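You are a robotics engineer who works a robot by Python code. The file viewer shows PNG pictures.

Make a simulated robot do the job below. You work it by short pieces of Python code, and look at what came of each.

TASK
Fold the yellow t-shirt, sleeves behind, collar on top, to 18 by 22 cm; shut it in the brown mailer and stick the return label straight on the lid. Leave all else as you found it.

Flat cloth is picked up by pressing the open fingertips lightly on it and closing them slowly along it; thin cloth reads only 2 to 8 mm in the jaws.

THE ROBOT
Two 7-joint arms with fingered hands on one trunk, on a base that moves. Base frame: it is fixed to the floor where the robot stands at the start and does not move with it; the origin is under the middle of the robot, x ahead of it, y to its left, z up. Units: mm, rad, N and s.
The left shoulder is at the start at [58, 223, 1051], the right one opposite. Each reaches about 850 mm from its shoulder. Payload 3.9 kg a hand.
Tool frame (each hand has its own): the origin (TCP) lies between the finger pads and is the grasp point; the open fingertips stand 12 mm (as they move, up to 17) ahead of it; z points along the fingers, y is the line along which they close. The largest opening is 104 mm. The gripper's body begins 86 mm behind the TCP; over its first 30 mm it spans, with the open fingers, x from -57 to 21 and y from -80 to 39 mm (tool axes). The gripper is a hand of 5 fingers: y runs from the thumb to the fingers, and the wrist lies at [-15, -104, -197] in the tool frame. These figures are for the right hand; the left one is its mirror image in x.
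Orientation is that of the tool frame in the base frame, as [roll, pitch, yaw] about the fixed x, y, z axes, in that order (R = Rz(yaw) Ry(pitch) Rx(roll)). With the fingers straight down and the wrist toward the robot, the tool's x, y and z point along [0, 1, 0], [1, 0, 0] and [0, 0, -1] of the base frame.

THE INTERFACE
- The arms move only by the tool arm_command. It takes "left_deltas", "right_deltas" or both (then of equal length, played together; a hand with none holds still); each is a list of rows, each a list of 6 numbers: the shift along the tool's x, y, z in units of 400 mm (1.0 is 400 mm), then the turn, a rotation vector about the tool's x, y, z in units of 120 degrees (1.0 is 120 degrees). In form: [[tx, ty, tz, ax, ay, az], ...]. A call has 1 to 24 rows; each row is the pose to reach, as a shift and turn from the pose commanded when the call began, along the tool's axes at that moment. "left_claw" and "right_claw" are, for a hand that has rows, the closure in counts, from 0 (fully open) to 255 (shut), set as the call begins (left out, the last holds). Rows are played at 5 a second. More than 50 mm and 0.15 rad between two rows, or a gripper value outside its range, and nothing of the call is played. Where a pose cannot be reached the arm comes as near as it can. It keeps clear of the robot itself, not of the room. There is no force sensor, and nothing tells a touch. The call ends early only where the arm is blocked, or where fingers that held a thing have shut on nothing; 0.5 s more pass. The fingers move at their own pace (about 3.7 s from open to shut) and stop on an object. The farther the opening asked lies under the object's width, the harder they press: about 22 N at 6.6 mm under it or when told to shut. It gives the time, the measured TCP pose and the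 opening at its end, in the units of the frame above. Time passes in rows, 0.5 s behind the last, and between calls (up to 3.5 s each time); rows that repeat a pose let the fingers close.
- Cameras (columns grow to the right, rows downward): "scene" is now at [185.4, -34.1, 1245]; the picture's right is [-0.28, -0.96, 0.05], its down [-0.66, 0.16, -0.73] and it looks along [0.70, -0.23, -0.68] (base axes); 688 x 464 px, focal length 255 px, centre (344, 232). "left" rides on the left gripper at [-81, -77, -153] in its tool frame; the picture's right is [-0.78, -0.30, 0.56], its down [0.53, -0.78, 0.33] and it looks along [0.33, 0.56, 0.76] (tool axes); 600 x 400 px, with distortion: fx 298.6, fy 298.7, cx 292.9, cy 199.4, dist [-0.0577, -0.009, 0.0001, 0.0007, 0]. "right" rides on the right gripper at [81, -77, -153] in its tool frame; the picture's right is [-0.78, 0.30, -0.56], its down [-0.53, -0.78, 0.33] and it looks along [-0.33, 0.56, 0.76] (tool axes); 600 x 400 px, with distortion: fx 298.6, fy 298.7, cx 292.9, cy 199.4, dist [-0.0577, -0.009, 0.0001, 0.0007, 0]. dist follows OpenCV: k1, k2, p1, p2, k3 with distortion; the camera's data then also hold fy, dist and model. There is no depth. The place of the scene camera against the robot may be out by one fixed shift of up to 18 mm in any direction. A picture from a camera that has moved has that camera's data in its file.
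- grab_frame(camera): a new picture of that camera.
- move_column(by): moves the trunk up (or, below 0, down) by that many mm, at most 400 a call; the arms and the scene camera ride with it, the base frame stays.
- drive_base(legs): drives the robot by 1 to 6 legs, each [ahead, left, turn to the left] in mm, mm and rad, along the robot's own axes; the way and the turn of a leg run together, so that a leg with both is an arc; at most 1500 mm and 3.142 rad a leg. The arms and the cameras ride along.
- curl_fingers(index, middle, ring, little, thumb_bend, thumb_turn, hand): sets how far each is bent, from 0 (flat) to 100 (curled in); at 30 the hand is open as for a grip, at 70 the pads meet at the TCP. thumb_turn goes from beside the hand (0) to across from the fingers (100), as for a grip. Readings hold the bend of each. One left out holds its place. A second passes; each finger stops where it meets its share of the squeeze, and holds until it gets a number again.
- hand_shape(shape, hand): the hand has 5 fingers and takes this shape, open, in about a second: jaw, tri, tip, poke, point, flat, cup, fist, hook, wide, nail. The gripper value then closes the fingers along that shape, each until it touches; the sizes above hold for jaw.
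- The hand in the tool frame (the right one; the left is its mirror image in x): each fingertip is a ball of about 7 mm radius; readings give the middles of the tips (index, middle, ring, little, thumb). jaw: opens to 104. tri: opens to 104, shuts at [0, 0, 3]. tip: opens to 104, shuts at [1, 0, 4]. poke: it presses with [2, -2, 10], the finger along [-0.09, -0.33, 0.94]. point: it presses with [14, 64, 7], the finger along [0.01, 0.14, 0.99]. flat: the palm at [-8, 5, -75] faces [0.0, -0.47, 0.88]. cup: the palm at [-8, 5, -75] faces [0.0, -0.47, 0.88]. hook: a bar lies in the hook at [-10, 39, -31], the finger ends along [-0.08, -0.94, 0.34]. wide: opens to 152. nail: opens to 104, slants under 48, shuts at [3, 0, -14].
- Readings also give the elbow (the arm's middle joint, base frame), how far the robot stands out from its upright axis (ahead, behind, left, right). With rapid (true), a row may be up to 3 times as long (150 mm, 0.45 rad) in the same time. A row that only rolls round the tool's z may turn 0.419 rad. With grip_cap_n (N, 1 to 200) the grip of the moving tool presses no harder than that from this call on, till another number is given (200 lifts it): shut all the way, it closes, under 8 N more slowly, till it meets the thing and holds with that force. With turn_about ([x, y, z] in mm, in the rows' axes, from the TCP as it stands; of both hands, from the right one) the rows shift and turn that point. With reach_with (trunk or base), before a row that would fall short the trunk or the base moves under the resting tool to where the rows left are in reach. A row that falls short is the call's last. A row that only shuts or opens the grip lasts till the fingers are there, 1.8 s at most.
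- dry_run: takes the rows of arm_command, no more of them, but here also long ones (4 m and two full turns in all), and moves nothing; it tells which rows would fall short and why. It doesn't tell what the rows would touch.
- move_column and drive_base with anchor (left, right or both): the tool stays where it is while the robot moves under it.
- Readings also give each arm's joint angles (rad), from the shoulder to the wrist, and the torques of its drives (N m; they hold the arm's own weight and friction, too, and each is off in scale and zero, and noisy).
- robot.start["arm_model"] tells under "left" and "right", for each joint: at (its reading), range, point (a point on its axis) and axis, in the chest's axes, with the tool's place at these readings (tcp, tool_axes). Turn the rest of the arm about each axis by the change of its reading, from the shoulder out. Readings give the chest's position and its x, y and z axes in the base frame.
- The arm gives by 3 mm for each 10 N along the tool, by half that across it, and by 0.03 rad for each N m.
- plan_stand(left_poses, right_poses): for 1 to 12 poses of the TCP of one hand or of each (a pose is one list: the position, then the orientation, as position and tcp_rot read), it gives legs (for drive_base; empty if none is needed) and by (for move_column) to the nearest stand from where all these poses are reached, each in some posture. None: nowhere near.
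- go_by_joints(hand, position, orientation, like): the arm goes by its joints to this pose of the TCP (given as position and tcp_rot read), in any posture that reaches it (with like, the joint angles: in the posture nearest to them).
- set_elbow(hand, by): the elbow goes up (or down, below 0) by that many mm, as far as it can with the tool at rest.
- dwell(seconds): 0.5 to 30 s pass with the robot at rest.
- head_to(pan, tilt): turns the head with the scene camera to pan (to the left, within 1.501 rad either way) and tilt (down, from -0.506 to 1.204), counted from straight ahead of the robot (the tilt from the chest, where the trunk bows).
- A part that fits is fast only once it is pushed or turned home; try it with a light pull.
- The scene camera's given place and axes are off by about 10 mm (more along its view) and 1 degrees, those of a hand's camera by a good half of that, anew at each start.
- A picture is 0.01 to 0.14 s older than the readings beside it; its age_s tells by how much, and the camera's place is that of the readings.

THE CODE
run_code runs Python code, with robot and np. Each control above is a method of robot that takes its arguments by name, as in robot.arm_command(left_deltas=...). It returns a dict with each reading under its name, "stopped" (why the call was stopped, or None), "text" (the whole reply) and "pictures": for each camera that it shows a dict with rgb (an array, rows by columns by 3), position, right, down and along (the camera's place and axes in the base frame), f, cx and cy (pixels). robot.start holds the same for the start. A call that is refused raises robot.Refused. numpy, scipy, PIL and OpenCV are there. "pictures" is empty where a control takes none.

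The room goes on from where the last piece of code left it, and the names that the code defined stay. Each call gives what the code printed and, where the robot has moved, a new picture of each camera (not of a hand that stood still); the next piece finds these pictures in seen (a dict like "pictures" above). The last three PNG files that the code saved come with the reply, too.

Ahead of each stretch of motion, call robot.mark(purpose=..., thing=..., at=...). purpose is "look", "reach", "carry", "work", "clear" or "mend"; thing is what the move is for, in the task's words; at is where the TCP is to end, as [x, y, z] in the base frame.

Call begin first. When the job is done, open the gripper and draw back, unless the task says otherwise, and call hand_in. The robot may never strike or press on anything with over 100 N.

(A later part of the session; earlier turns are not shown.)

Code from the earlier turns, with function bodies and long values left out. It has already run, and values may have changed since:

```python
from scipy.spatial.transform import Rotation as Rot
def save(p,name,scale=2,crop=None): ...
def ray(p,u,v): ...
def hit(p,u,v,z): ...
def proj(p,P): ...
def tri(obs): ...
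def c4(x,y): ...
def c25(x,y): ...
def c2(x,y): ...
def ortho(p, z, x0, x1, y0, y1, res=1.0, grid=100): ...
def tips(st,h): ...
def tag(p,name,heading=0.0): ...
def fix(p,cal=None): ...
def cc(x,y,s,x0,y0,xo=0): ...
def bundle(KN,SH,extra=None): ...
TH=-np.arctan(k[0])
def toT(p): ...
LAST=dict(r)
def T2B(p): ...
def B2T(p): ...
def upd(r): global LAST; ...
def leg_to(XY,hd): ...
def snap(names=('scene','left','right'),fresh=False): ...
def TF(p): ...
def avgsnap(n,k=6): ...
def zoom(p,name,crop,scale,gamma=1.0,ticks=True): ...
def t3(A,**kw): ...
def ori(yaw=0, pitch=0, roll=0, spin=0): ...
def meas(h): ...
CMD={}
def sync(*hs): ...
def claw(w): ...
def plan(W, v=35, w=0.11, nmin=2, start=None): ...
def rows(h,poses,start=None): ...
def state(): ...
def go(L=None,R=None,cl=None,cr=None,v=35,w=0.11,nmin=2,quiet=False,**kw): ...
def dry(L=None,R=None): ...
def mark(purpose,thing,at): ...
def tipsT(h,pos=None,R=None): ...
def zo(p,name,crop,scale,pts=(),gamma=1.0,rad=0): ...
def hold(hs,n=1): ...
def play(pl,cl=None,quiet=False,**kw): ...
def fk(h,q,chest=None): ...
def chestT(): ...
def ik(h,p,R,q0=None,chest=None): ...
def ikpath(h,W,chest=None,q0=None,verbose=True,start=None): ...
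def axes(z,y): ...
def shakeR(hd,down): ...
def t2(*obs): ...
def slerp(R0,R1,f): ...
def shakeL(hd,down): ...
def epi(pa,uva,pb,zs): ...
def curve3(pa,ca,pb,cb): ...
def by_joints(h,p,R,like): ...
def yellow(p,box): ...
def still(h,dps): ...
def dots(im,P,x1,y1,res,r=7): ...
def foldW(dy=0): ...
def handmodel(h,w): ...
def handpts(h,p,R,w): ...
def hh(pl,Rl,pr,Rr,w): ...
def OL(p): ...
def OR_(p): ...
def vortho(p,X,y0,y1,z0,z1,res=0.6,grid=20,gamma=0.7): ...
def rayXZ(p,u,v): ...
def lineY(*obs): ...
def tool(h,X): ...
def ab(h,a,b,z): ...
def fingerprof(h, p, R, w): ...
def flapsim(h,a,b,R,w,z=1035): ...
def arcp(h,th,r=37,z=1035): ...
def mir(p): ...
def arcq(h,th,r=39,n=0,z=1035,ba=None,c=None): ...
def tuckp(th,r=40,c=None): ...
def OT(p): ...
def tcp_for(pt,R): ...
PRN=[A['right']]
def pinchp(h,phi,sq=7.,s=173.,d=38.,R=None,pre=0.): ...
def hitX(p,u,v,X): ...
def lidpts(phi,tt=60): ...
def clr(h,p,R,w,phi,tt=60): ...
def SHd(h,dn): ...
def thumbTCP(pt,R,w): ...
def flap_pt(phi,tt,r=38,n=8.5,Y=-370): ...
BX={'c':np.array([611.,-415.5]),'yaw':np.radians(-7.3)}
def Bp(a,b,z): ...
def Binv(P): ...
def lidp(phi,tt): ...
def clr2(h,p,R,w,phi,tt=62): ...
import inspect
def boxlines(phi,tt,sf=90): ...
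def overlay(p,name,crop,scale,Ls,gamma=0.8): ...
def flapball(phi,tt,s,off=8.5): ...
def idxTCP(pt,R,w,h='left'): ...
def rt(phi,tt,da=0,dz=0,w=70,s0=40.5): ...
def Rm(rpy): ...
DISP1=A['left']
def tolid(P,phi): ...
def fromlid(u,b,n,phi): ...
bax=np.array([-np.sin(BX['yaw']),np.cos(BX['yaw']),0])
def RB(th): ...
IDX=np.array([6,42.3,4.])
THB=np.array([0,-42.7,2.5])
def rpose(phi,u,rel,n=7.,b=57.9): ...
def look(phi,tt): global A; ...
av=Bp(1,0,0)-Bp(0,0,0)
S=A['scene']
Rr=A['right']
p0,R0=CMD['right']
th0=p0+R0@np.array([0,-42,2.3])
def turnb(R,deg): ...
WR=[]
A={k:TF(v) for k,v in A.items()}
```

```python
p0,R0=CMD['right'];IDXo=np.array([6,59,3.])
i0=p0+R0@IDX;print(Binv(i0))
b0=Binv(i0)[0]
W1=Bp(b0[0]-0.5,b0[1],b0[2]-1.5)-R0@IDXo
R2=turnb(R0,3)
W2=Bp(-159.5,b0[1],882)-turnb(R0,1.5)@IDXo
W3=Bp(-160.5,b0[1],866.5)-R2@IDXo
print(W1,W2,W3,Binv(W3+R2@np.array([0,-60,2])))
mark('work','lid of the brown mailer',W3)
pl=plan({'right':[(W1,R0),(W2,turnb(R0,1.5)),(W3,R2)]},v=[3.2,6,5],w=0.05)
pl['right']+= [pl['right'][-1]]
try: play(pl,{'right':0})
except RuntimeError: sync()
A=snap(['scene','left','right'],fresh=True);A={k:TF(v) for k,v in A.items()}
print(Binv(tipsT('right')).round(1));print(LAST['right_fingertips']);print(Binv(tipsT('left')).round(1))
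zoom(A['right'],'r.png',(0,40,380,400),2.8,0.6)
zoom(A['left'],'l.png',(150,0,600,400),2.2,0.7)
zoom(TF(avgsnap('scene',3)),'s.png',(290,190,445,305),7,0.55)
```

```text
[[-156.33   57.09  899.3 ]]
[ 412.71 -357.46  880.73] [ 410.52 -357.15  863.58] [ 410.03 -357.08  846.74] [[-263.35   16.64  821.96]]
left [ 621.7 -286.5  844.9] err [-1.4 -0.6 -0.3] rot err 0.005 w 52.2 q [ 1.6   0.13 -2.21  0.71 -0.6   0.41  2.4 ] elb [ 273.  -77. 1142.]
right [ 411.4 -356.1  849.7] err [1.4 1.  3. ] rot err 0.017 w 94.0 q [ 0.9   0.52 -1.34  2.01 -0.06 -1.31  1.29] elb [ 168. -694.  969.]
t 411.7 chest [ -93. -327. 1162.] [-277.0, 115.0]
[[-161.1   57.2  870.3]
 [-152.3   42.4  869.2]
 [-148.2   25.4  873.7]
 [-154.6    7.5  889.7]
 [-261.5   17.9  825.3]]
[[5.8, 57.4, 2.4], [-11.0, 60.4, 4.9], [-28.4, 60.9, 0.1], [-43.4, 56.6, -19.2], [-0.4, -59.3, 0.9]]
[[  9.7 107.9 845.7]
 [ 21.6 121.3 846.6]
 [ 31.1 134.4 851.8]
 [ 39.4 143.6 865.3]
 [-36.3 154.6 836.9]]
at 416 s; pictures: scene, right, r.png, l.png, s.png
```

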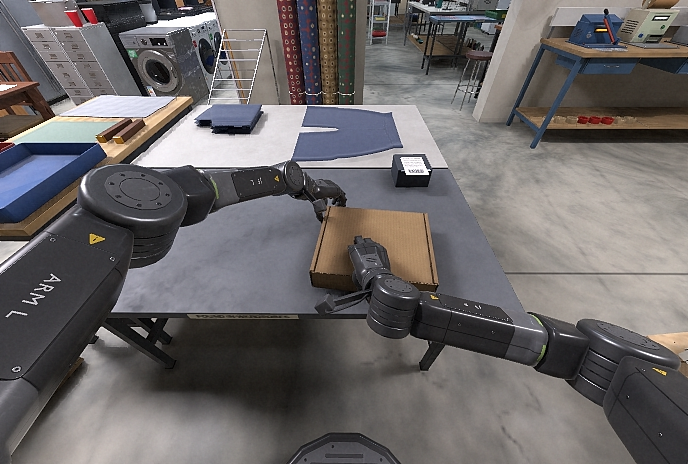

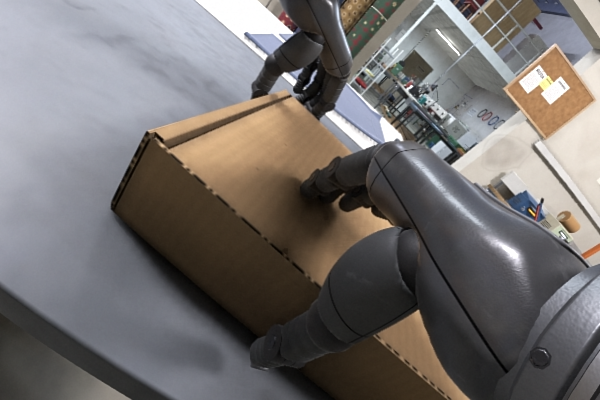

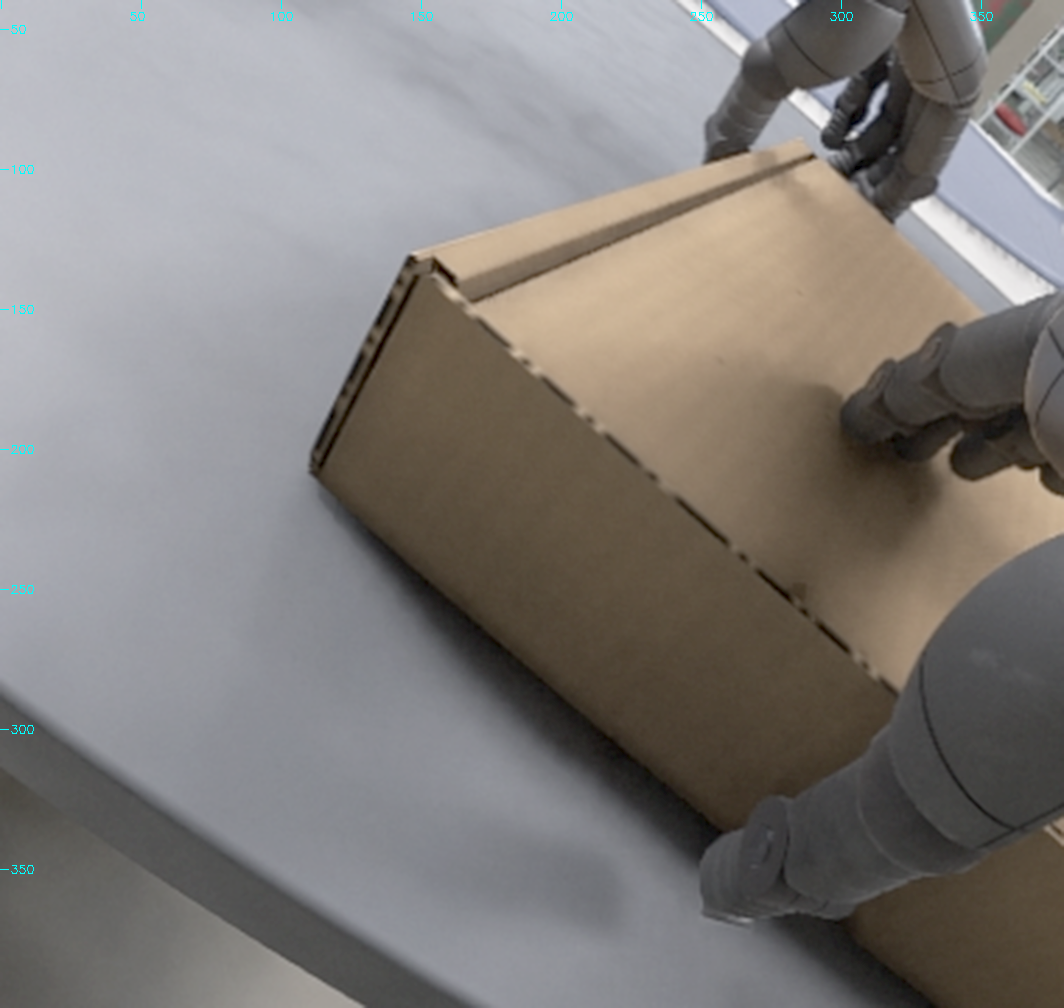

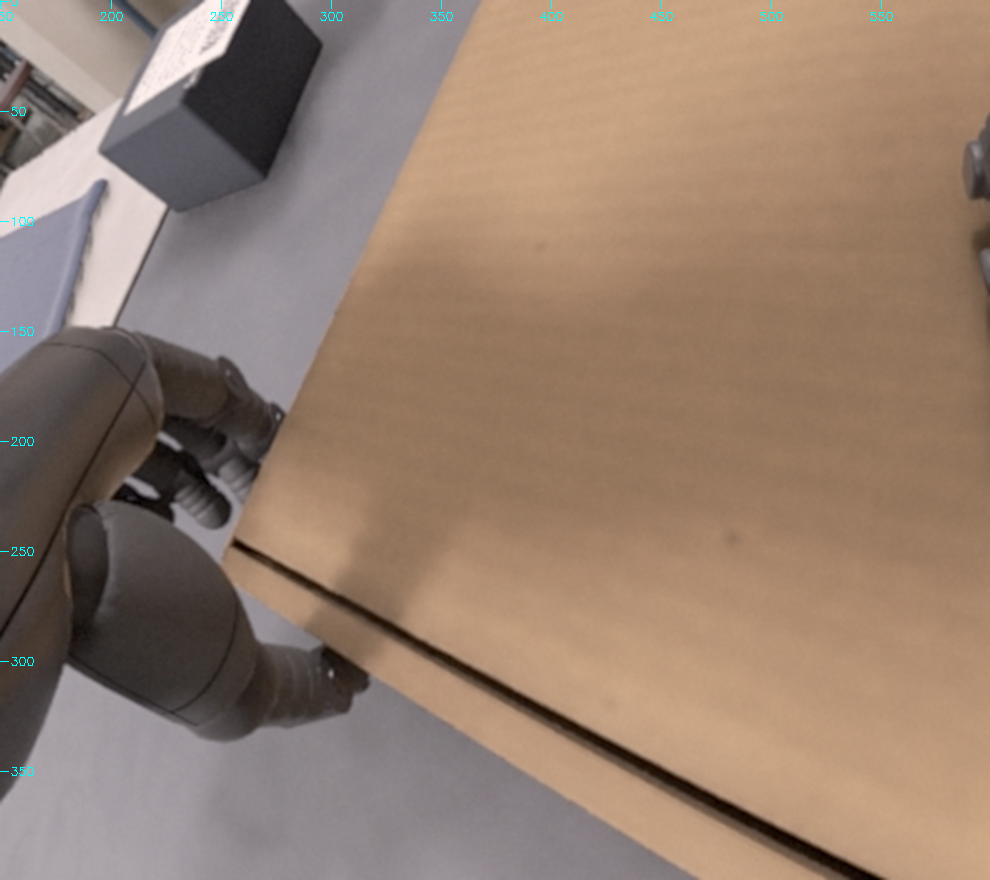

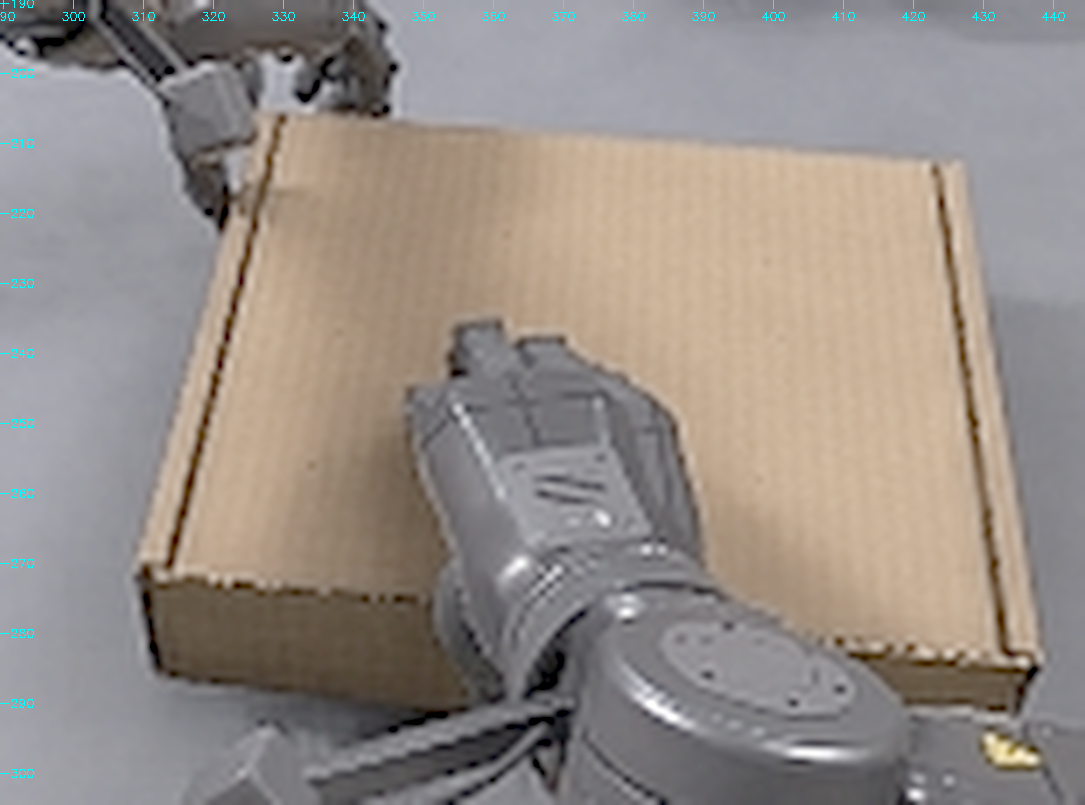

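```python
S=A['scene']
def boxfit(S,RL,RR,FL,FR):
    P=np.array([hit(S,*uv,862) for uv in (RL,RR,FL,FR)])[:,:2];c=P.mean(0)
    d1=(P[0]+P[1]-P[2]-P[3])/2;d2=(P[0]+P[2]-P[1]-P[3])/2
    y=(np.arctan2(d1[1],d1[0])+np.arctan2(-d2[0],d2[1]))/2
    print(P.round(1).tolist(),'centre',c.round(1),'yaw',np.degrees(y).round(1),np.degrees([np.arctan2(d1[1],d1[0]),np.arctan2(-d2[0],d2[1])]).round(1),'size',np.linalg.norm(d1).round(),np.linalg.norm(d2).round());return c,y
c0,y0=boxfit(S,(326.3,205.7),(427,212.7),(309,269.8),(438.3,284))
c1=np.array([519.,-355]);W={}
for h in ('left','right'):
    W[h]=[]
    for f in (0.5,1):
        Rz=Rot.from_euler('z',-y0*f).as_matrix();p,R=CMD[h]
        q=Rz@(p-np.append(c0,0))+np.append(c0+(c1-c0)*f,0)
        if h=='right': q=q+np.array([3,5,0])*f
        W[h].append((q,Rz@R))
print(W['left'][-1][0].round(),W['right'][-1][0].round())
r=robot.dry_run(left_deltas=rows('left',W['left']),right_deltas=rows('right',W['right']));print(r['text'])
if r['text'].startswith('every row'):
    mark('mend','brown mailer',W['right'][-1][0])
    try: go(L=W['left'],R=W['right'],v=9,w=0.05)
    except RuntimeError: sync()
    A=snap(['scene','left','right'],fresh=True);A={k:TF(v) for k,v in A.items()}
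    zoom(TF(avgsnap('scene',3)),'s.png',(270,140,450,305),6,0.55)
```

```text
[[638.3, -274.8], [608.3, -566.3], [404.0, -247.9], [367.3, -537.6]] centre [ 504.5 -406.7] yaw -6.6 [-6.7 -6.6] size 239.0 293.0
[ 623. -221.  845.] [ 422. -312.  847.]
every row is in reach
left fingertips at the last pose, as now bent (base frame): [[689.0, -10.0, 846.0], [695.0, 6.0, 847.0], [700.0, 22.0, 853.0], [706.0, 34.0, 866.0], [629.0, 19.0, 837.0]]
right fingertips at the last pose, as now bent (base frame): [[542.0, -110.0, 863.0], [556.0, -120.0, 866.0], [566.0, -134.0, 870.0], [567.0, -152.0, 886.0], [462.0, -178.0, 823.0]]
left [ 622.1 -221.7  845.6] err [-0.8 -0.3  0.4] rot err 0.006 w 52.5 q [ 1.66  0.26 -2.31  0.86 -0.6   0.31  2.5 ] elb [ 267.  -36. 1162.]
right [ 423.9 -311.6  850.9] err [1.4 0.  4.2] rot err 0.020 w 94.3 q [ 0.93  0.42 -1.35  1.91 -0.02 -1.22  1.22] elb [ 183. -668.  969.]
t 420.3 chest [ -93. -327. 1162.] [-277.0, 115.0]
at 423 s; pictures: scene, right, left, s.png
```

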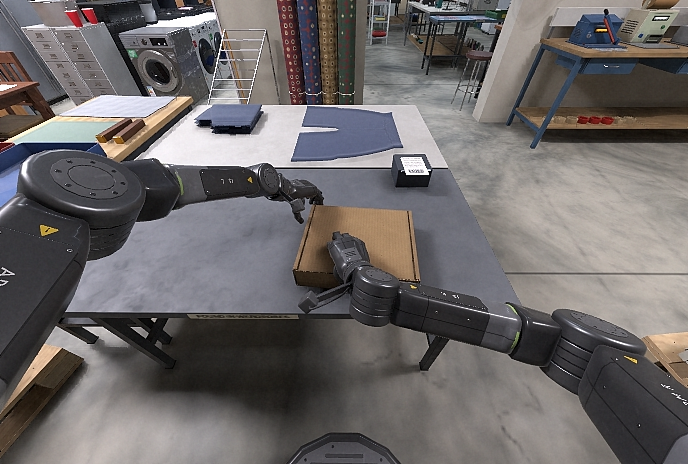

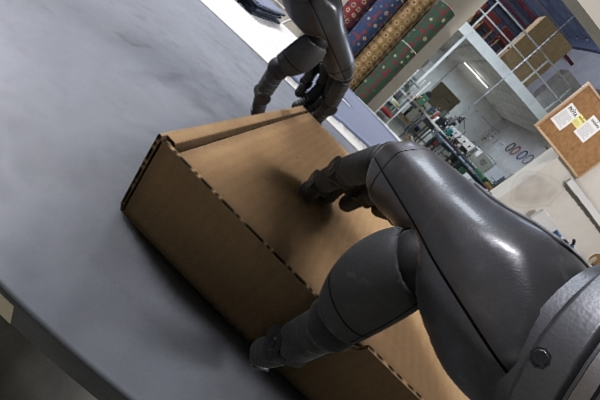

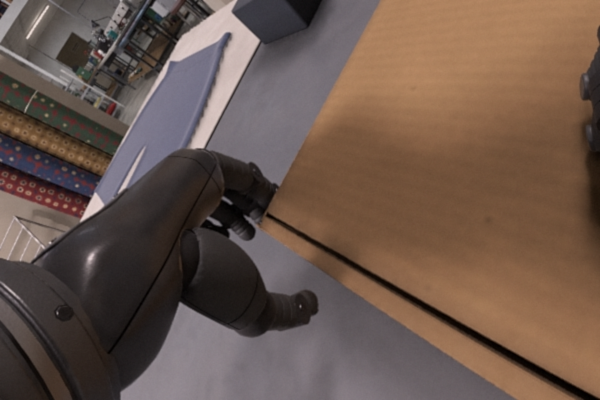

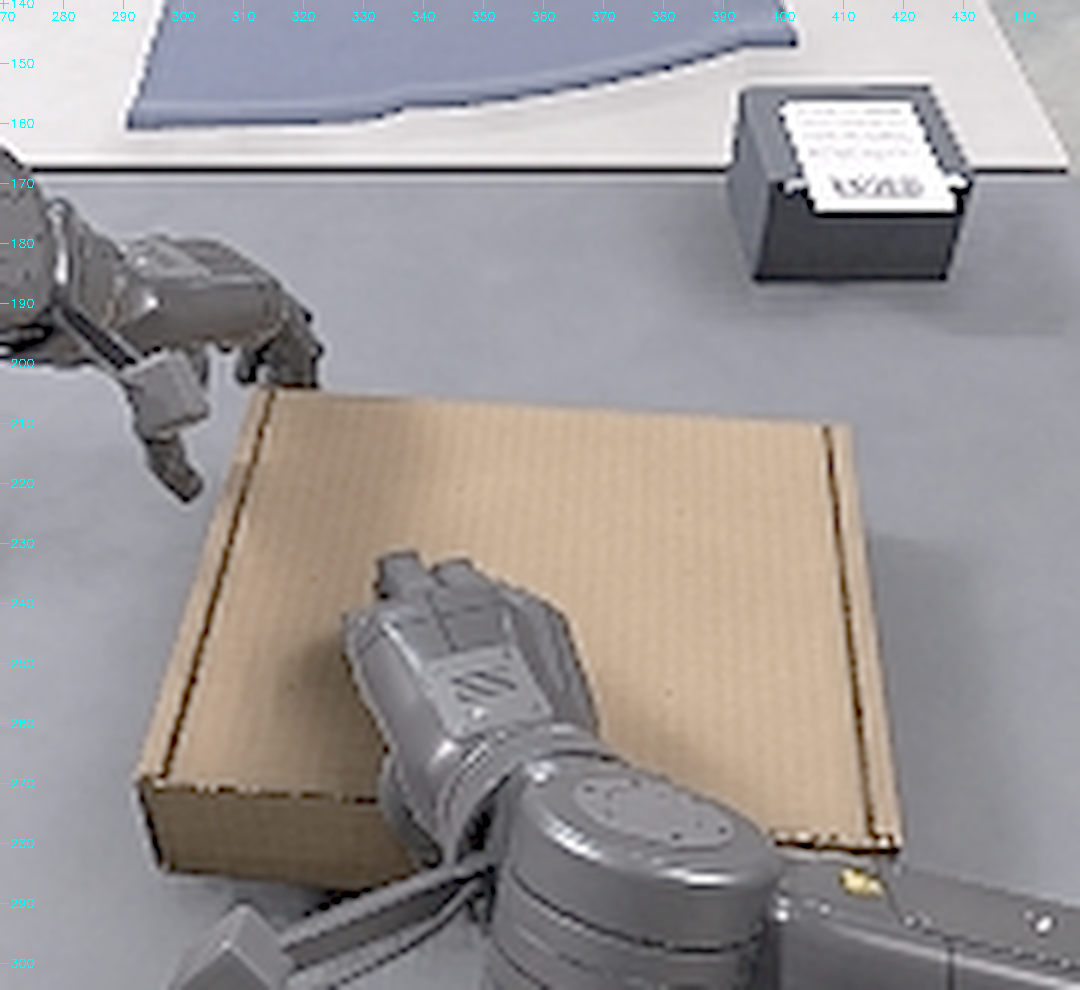

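```python
S=TF(avgsnap('scene',6));SC1=S
c0,y0=boxfit(S,(311.5,204.2),(411.3,210.3),(292.3,268.7),(419.7,279.3))
zoom(S,'s.png',(384,146,440,192),18,0.8)
zoom(DISP1,'l.png',(210,0,330,115),9,0.7)
print(type(PRN),len(PRN),[ (k,np.round(v['position'])) for k,v in PRN.items()] if isinstance(PRN,dict) else [np.round(v['position']) for v in PRN])
print(np.round(S['position']),np.round(DISP1['position']))
```

```text
[[645.2, -230.1], [618.8, -522.9], [407.0, -208.6], [379.5, -498.9]] centre [ 512.6 -365.1] yaw -5.4 [-5.4 -5.3] size 240.0 293.0
<class 'list'> 2 [array([ 416., -610., 1135.]), array([  46., -333., 1342.])]
[  49. -332. 1342.] [ 485. -266. 1027.]
at 427 s; pictures: s.png, l.png
```

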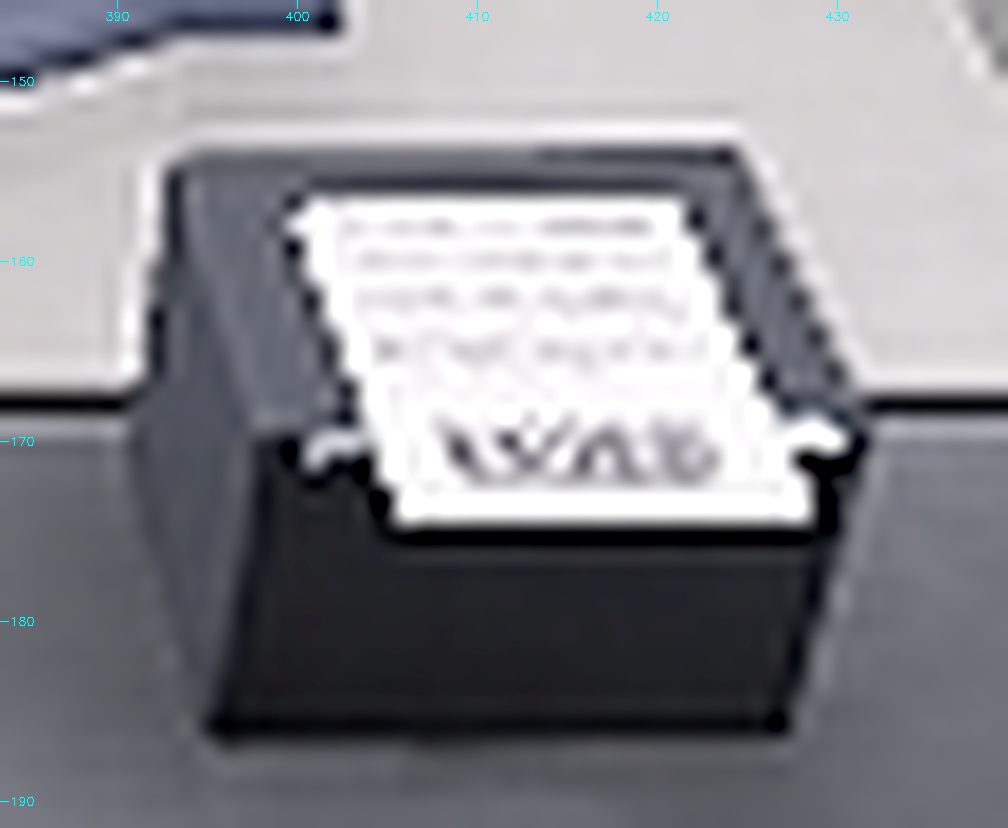

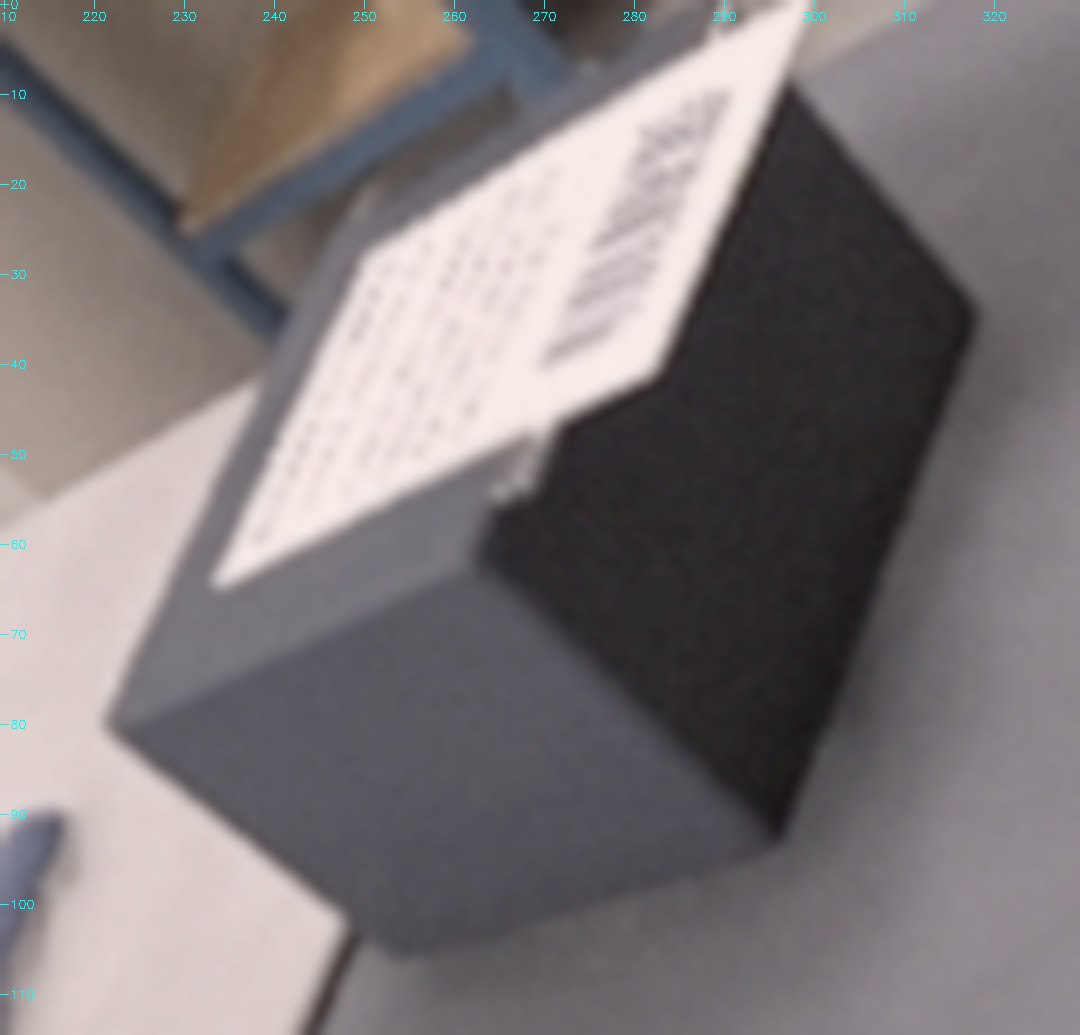

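```python
D={'label near-left':((405.4,174.4),(282.5,41.3)),'label far-left':((399.3,156.5),(232.8,65.3)),'label far-right':((421,156.5),(250,27.5)),'label near-right':((428.8,174.4),(299.5,-1.5)),
   'top front-left':((397.7,169.5),(262,62)),'top rear-left':((393,154),(221,80)),'bottom front-left':((395,186.4),(296.3,93.3)),'bottom front-right':((427.2,186.2),(318.3,34.5)),'bottom rear-left':((390.7,169),(254,106))}
for k,(a,b) in D.items(): print(k,t2((SC1,a),(DISP1,b)))
print(hit(SC1,395,186.4,800).round(1),hit(DISP1,296.3,93.3,800).round(1),hit(SC1,427.2,186.2,800).round(1),hit(DISP1,318.3,34.5,800).round(1))
uv=proj(PRN[0],[830,-600,880])[0];print(uv)
u,v=uv.astype(int);zoom(PRN[0],'r.png',(max(0,u-70),max(0,v-60),min(600,u+70),min(400,v+60)),8,0.7)
```

```text
label near-left (array([ 787.8, -531.5,  873.7]), [1.6, 1.6])
label far-left (array([ 903.1, -527.9,  876.3]), [1.6, 1.6])
label far-right (array([ 906.2, -607.4,  876. ]), [0.5, 0.5])
label near-right (array([ 791.8, -610.4,  873.2]), [0.1, 0.1])
top front-left (array([ 822.2, -511.1,  871.5]), [1.5, 1.5])
top rear-left (array([ 927.6, -508.2,  873.8]), [0.9, 0.9])
bottom front-left (array([ 820.8, -511.1,  801.8]), [2.1, 2.1])
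bottom front-right (array([ 825.8, -629.2,  800.6]), [1.3, 1.3])
bottom rear-left (array([ 934. , -510.1,  802.2]), [4.7, 4.7])
[ 827.1 -512.2  800. ] [ 819.7 -511.3  800. ] [ 829.  -630.1  800. ] [ 824.3 -628.5  800. ]
[305.72 256.45]
at 427 s; pictures: r.png
```

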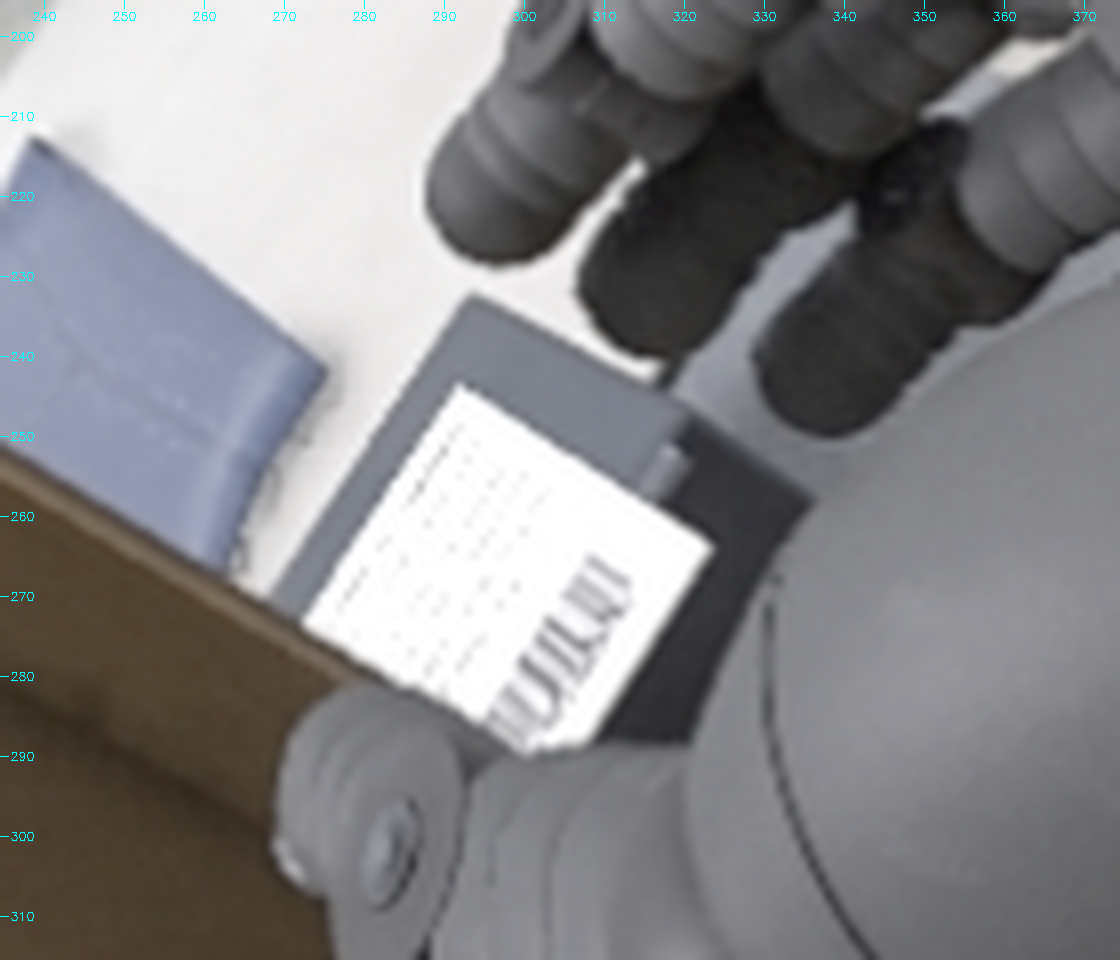

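```python
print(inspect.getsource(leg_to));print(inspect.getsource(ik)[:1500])
RG=ori(2,50,0)
PRE=np.array([745-95,-570,897.])
WRc=[(CMD['right'][0]+[0,0,32],None),((450,-345,935),slerp(CMD['right'][1],RG,0.3)),((570,-490,945),slerp(CMD['right'][1],RG,0.8)),(PRE,RG)]
RW=ori(-62,5,0)
WLc=[(CMD['left'][0]+[5,5,28],None),(CMD['left'][0]+[-10,18,70],None),((545,-175,935),slerp(CMD['left'][1],RW,0.6)),((480,-175,940),RW)]
q=ikpath('right',WRc);ql=ikpath('left',WLc)
print('--- after the drive (shifted by -95)')
sh=np.array([-95,0,0])
q=ikpath('right',[(np.array([800,-571,881])+sh,RG),(np.array([833,-570,950])+sh,RG),(np.array([650,-470,990])+sh,RG),(np.array([468,-361,960])+sh,ori(-5.4,50)),(np.array([468,-361,882])+sh,ori(-5.4,50)),(np.array([468,-361,870])+sh,ori(-5.4,0))],q0=q,start=(PRE,RG))
ikpath('left',[(np.array([560,-365,868])+sh,RW),(np.array([560,-365,868])+sh,ori(-80,5))],q0=ql,start=WLc[-1])
dry(L=WLc,R=WRc);
```

```text
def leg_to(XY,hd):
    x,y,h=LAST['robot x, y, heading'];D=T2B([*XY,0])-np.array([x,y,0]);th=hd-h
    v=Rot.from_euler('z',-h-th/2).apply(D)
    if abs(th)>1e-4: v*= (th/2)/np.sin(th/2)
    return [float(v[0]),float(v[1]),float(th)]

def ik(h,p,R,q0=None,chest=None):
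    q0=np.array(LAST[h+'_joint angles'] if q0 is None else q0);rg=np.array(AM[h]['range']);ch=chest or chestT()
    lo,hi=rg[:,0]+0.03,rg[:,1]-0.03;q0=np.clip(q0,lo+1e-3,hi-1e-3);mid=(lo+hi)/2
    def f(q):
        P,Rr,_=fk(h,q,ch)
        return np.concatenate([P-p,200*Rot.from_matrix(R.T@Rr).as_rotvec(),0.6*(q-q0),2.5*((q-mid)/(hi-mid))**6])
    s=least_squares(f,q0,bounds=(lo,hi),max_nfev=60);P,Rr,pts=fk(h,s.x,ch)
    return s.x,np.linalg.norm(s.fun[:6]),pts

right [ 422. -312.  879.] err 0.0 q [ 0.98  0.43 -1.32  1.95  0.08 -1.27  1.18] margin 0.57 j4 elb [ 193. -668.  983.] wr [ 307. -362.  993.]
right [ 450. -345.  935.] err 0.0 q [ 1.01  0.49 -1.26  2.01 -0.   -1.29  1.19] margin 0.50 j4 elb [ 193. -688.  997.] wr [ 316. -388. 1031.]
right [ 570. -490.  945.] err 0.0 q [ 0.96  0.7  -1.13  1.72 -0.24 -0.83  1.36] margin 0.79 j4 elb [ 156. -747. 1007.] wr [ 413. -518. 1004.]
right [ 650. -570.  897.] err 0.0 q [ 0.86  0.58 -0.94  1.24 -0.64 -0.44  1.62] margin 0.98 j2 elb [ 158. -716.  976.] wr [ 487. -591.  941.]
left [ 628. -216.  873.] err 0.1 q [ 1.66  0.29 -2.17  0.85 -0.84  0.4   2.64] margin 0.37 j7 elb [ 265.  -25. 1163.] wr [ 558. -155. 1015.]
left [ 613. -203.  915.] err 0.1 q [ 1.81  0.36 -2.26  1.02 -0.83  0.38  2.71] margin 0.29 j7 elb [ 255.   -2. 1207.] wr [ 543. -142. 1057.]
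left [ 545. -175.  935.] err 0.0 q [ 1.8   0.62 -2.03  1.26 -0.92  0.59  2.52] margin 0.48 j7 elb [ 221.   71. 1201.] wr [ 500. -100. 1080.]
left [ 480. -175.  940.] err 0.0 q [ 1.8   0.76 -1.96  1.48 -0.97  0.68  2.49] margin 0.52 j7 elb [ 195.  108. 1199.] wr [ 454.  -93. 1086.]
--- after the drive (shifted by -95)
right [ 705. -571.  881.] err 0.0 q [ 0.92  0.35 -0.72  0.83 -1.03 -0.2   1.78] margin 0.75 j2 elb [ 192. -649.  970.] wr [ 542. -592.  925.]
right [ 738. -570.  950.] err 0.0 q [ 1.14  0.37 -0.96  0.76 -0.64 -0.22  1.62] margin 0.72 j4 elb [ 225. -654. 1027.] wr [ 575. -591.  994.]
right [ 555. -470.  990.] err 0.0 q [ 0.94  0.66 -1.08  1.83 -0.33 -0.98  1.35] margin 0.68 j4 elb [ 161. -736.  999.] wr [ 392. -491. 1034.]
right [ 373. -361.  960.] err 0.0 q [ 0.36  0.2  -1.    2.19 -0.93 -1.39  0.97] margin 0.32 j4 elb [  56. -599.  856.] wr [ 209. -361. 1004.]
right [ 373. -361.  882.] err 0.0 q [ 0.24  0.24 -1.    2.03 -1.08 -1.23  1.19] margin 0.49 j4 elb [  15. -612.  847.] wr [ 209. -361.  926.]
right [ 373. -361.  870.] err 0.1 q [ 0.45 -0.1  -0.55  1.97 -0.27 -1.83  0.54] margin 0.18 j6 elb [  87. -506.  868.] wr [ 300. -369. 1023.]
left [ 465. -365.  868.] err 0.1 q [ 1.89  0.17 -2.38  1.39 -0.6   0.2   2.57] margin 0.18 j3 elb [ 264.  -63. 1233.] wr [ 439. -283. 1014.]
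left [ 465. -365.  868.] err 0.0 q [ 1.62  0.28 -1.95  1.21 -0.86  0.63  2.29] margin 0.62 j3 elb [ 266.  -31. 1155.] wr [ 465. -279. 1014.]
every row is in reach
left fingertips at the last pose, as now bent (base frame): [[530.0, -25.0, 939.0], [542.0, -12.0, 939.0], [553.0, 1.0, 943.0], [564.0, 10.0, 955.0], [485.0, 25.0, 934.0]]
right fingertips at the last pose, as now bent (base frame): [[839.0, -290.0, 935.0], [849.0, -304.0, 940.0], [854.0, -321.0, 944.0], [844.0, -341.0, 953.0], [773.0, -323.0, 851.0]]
at 429 s; pictures: scene
```

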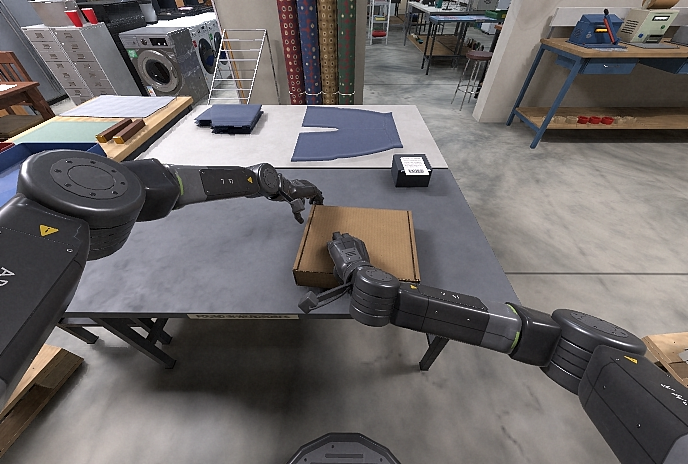

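```python
PRE=np.array([745-75,-570,897.])
WRc[-1]=(PRE,RG);WLc[-1]=(np.array([490,-180,940.]),RW)
pl=plan({'left':WLc,'right':WRc},v=[12,26,32,28],w=0.1)
BX['c']=c0+120*np.array([np.cos(y0),np.sin(y0)]);BX['yaw']=y0
print(len(pl['left']),[ (clr2('right',p,R,max(36,104-5.6*i),90,90)['box'],clr2('left',a,b,52,90,90)['box']) for i,((p,R),(a,b)) in enumerate(zip(pl['right'],pl['left']))])
n=5
mark('clear','brown mailer',pl['right'][n-1][0])
mark('reach','return label',PRE)
print([p.round().tolist() for p,R in pl['right'][:8]])
```

```text
18 [(-1, -7), (9, -4), (12, 0), (8, 13), (22, 31), (39, 45), (43, 51), (46, 55), (48, 60), (51, 63), (52, 66), (54, 67), (54, 68), (48, 69), (42, 70), (39, 70), (43, 70), (45, 70)]
[[422.0, -312.0, 849.0], [422.0, -312.0, 860.0], [422.0, -312.0, 873.0], [424.0, -314.0, 890.0], [434.0, -326.0, 915.0], [447.0, -341.0, 934.0], [461.0, -359.0, 937.0], [479.0, -381.0, 940.0]]
at 429 s; pictures: none, as the robot has not moved
```

```python
WLc[0]=(CMD['left'][0]+[13,6,16],None);WLc[1]=(CMD['left'][0]+[4,20,66],None)
pl=plan({'left':WLc,'right':WRc},v=[12,26,32,28],w=0.1)
print(len(pl['left']),[clr2('left',a,b,52,90,90)['box'] for (a,b) in pl['left']])
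mark('reach','return label',PRE)
try: play(pl,{'right':claw(36),'left':claw(12)})
except RuntimeError: sync()
A=snap(['scene','left','right'],fresh=True);A={k:TF(v) for k,v in A.items()}
zoom(TF(avgsnap('scene',3)),'s.png',(270,140,470,305),5,0.65)
```

```text
18 [-6, 1, 4, 6, 23, 41, 48, 54, 59, 63, 66, 67, 68, 69, 70, 70, 70, 70]
left [ 489.1 -179.   940.1] err [-0.9  1.   0.1] rot err 0.003 w 12.9 q [ 1.96  0.66 -2.24  1.44 -0.63  0.57  2.28] elb [ 204.   84. 1240.]
right [ 671.1 -569.   897.6] err [1.1 1.  0.6] rot err 0.003 w 35.1 q [ 0.93  0.55 -1.    1.14 -0.68 -0.42  1.7 ] elb [ 174. -707.  987.]
t 434.1 chest [ -92. -326. 1162.] [-277.0, 115.0]
at 434 s; pictures: scene, right, left, s.png
```

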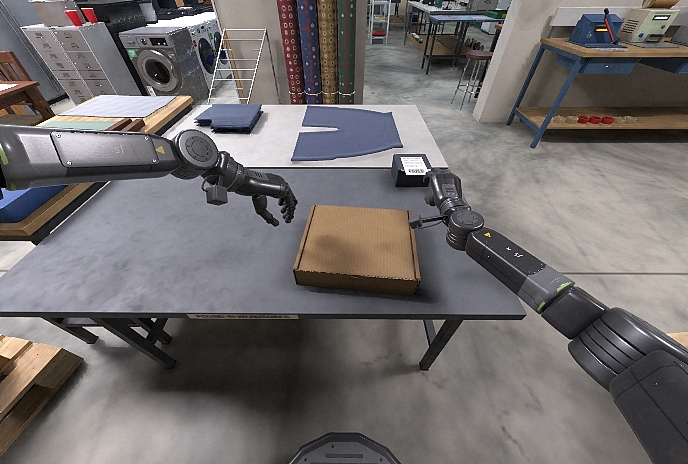

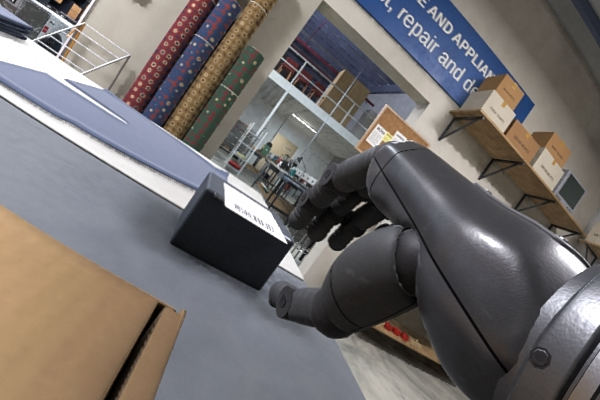

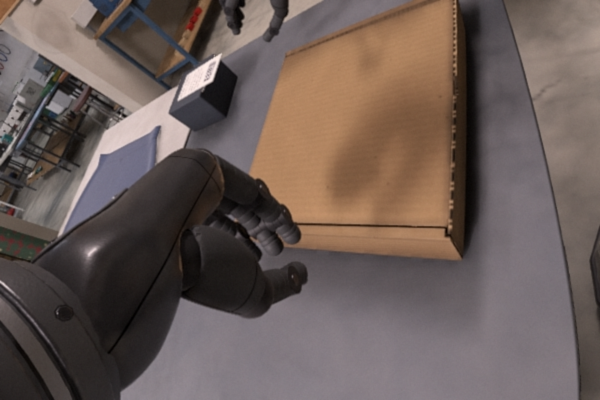

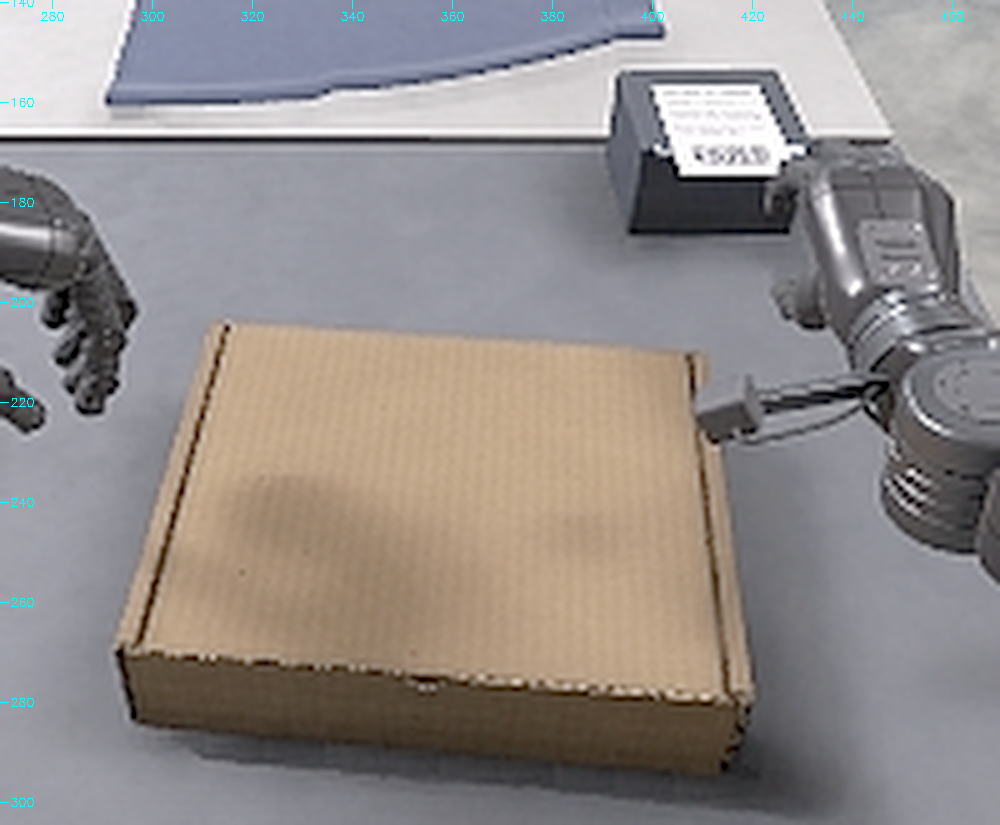

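```python
B1=dict(A);SC2=TF(avgsnap('scene',4))
leg=leg_to([0,-330],TH);print(leg)
leg=[75,0,0]
mark('reach','return label',[745,-570,897])
r=robot.drive_base(legs=[leg]);upd(r);sync();print(r.get('stopped'));state()
A=snap(['scene','left','right'],fresh=True);A={k:TF(v) for k,v in A.items()};B2=dict(A)
zoom(B1['right'],'r1.png',(160,160,310,300),7,0.7)
zoom(A['right'],'r.png',(130,130,340,330),5,0.7)
zoom(B1['left'],'l.png',(160,45,245,135),11,0.7)
```

```text
[77.18339476717648, -5.505950608853388, 0.004264797971602119]
None
left [ 565.5 -179.4  940.1] err [0. 0. 0.] rot err 0.000 w 12.9 q [ 1.97  0.66 -2.25  1.45 -0.64  0.57  2.28] elb [ 280.   84. 1240.]
right [ 747.6 -569.4  898.6] err [0. 0. 0.] rot err 0.000 w 35.1 q [ 0.93  0.55 -1.    1.15 -0.68 -0.42  1.7 ] elb [ 252. -708.  987.]
t 435.8 chest [ -15. -327. 1162.] [-277.0, 115.0]
at 436 s; pictures: scene, right, left, r1.png, r.png, l.png
```

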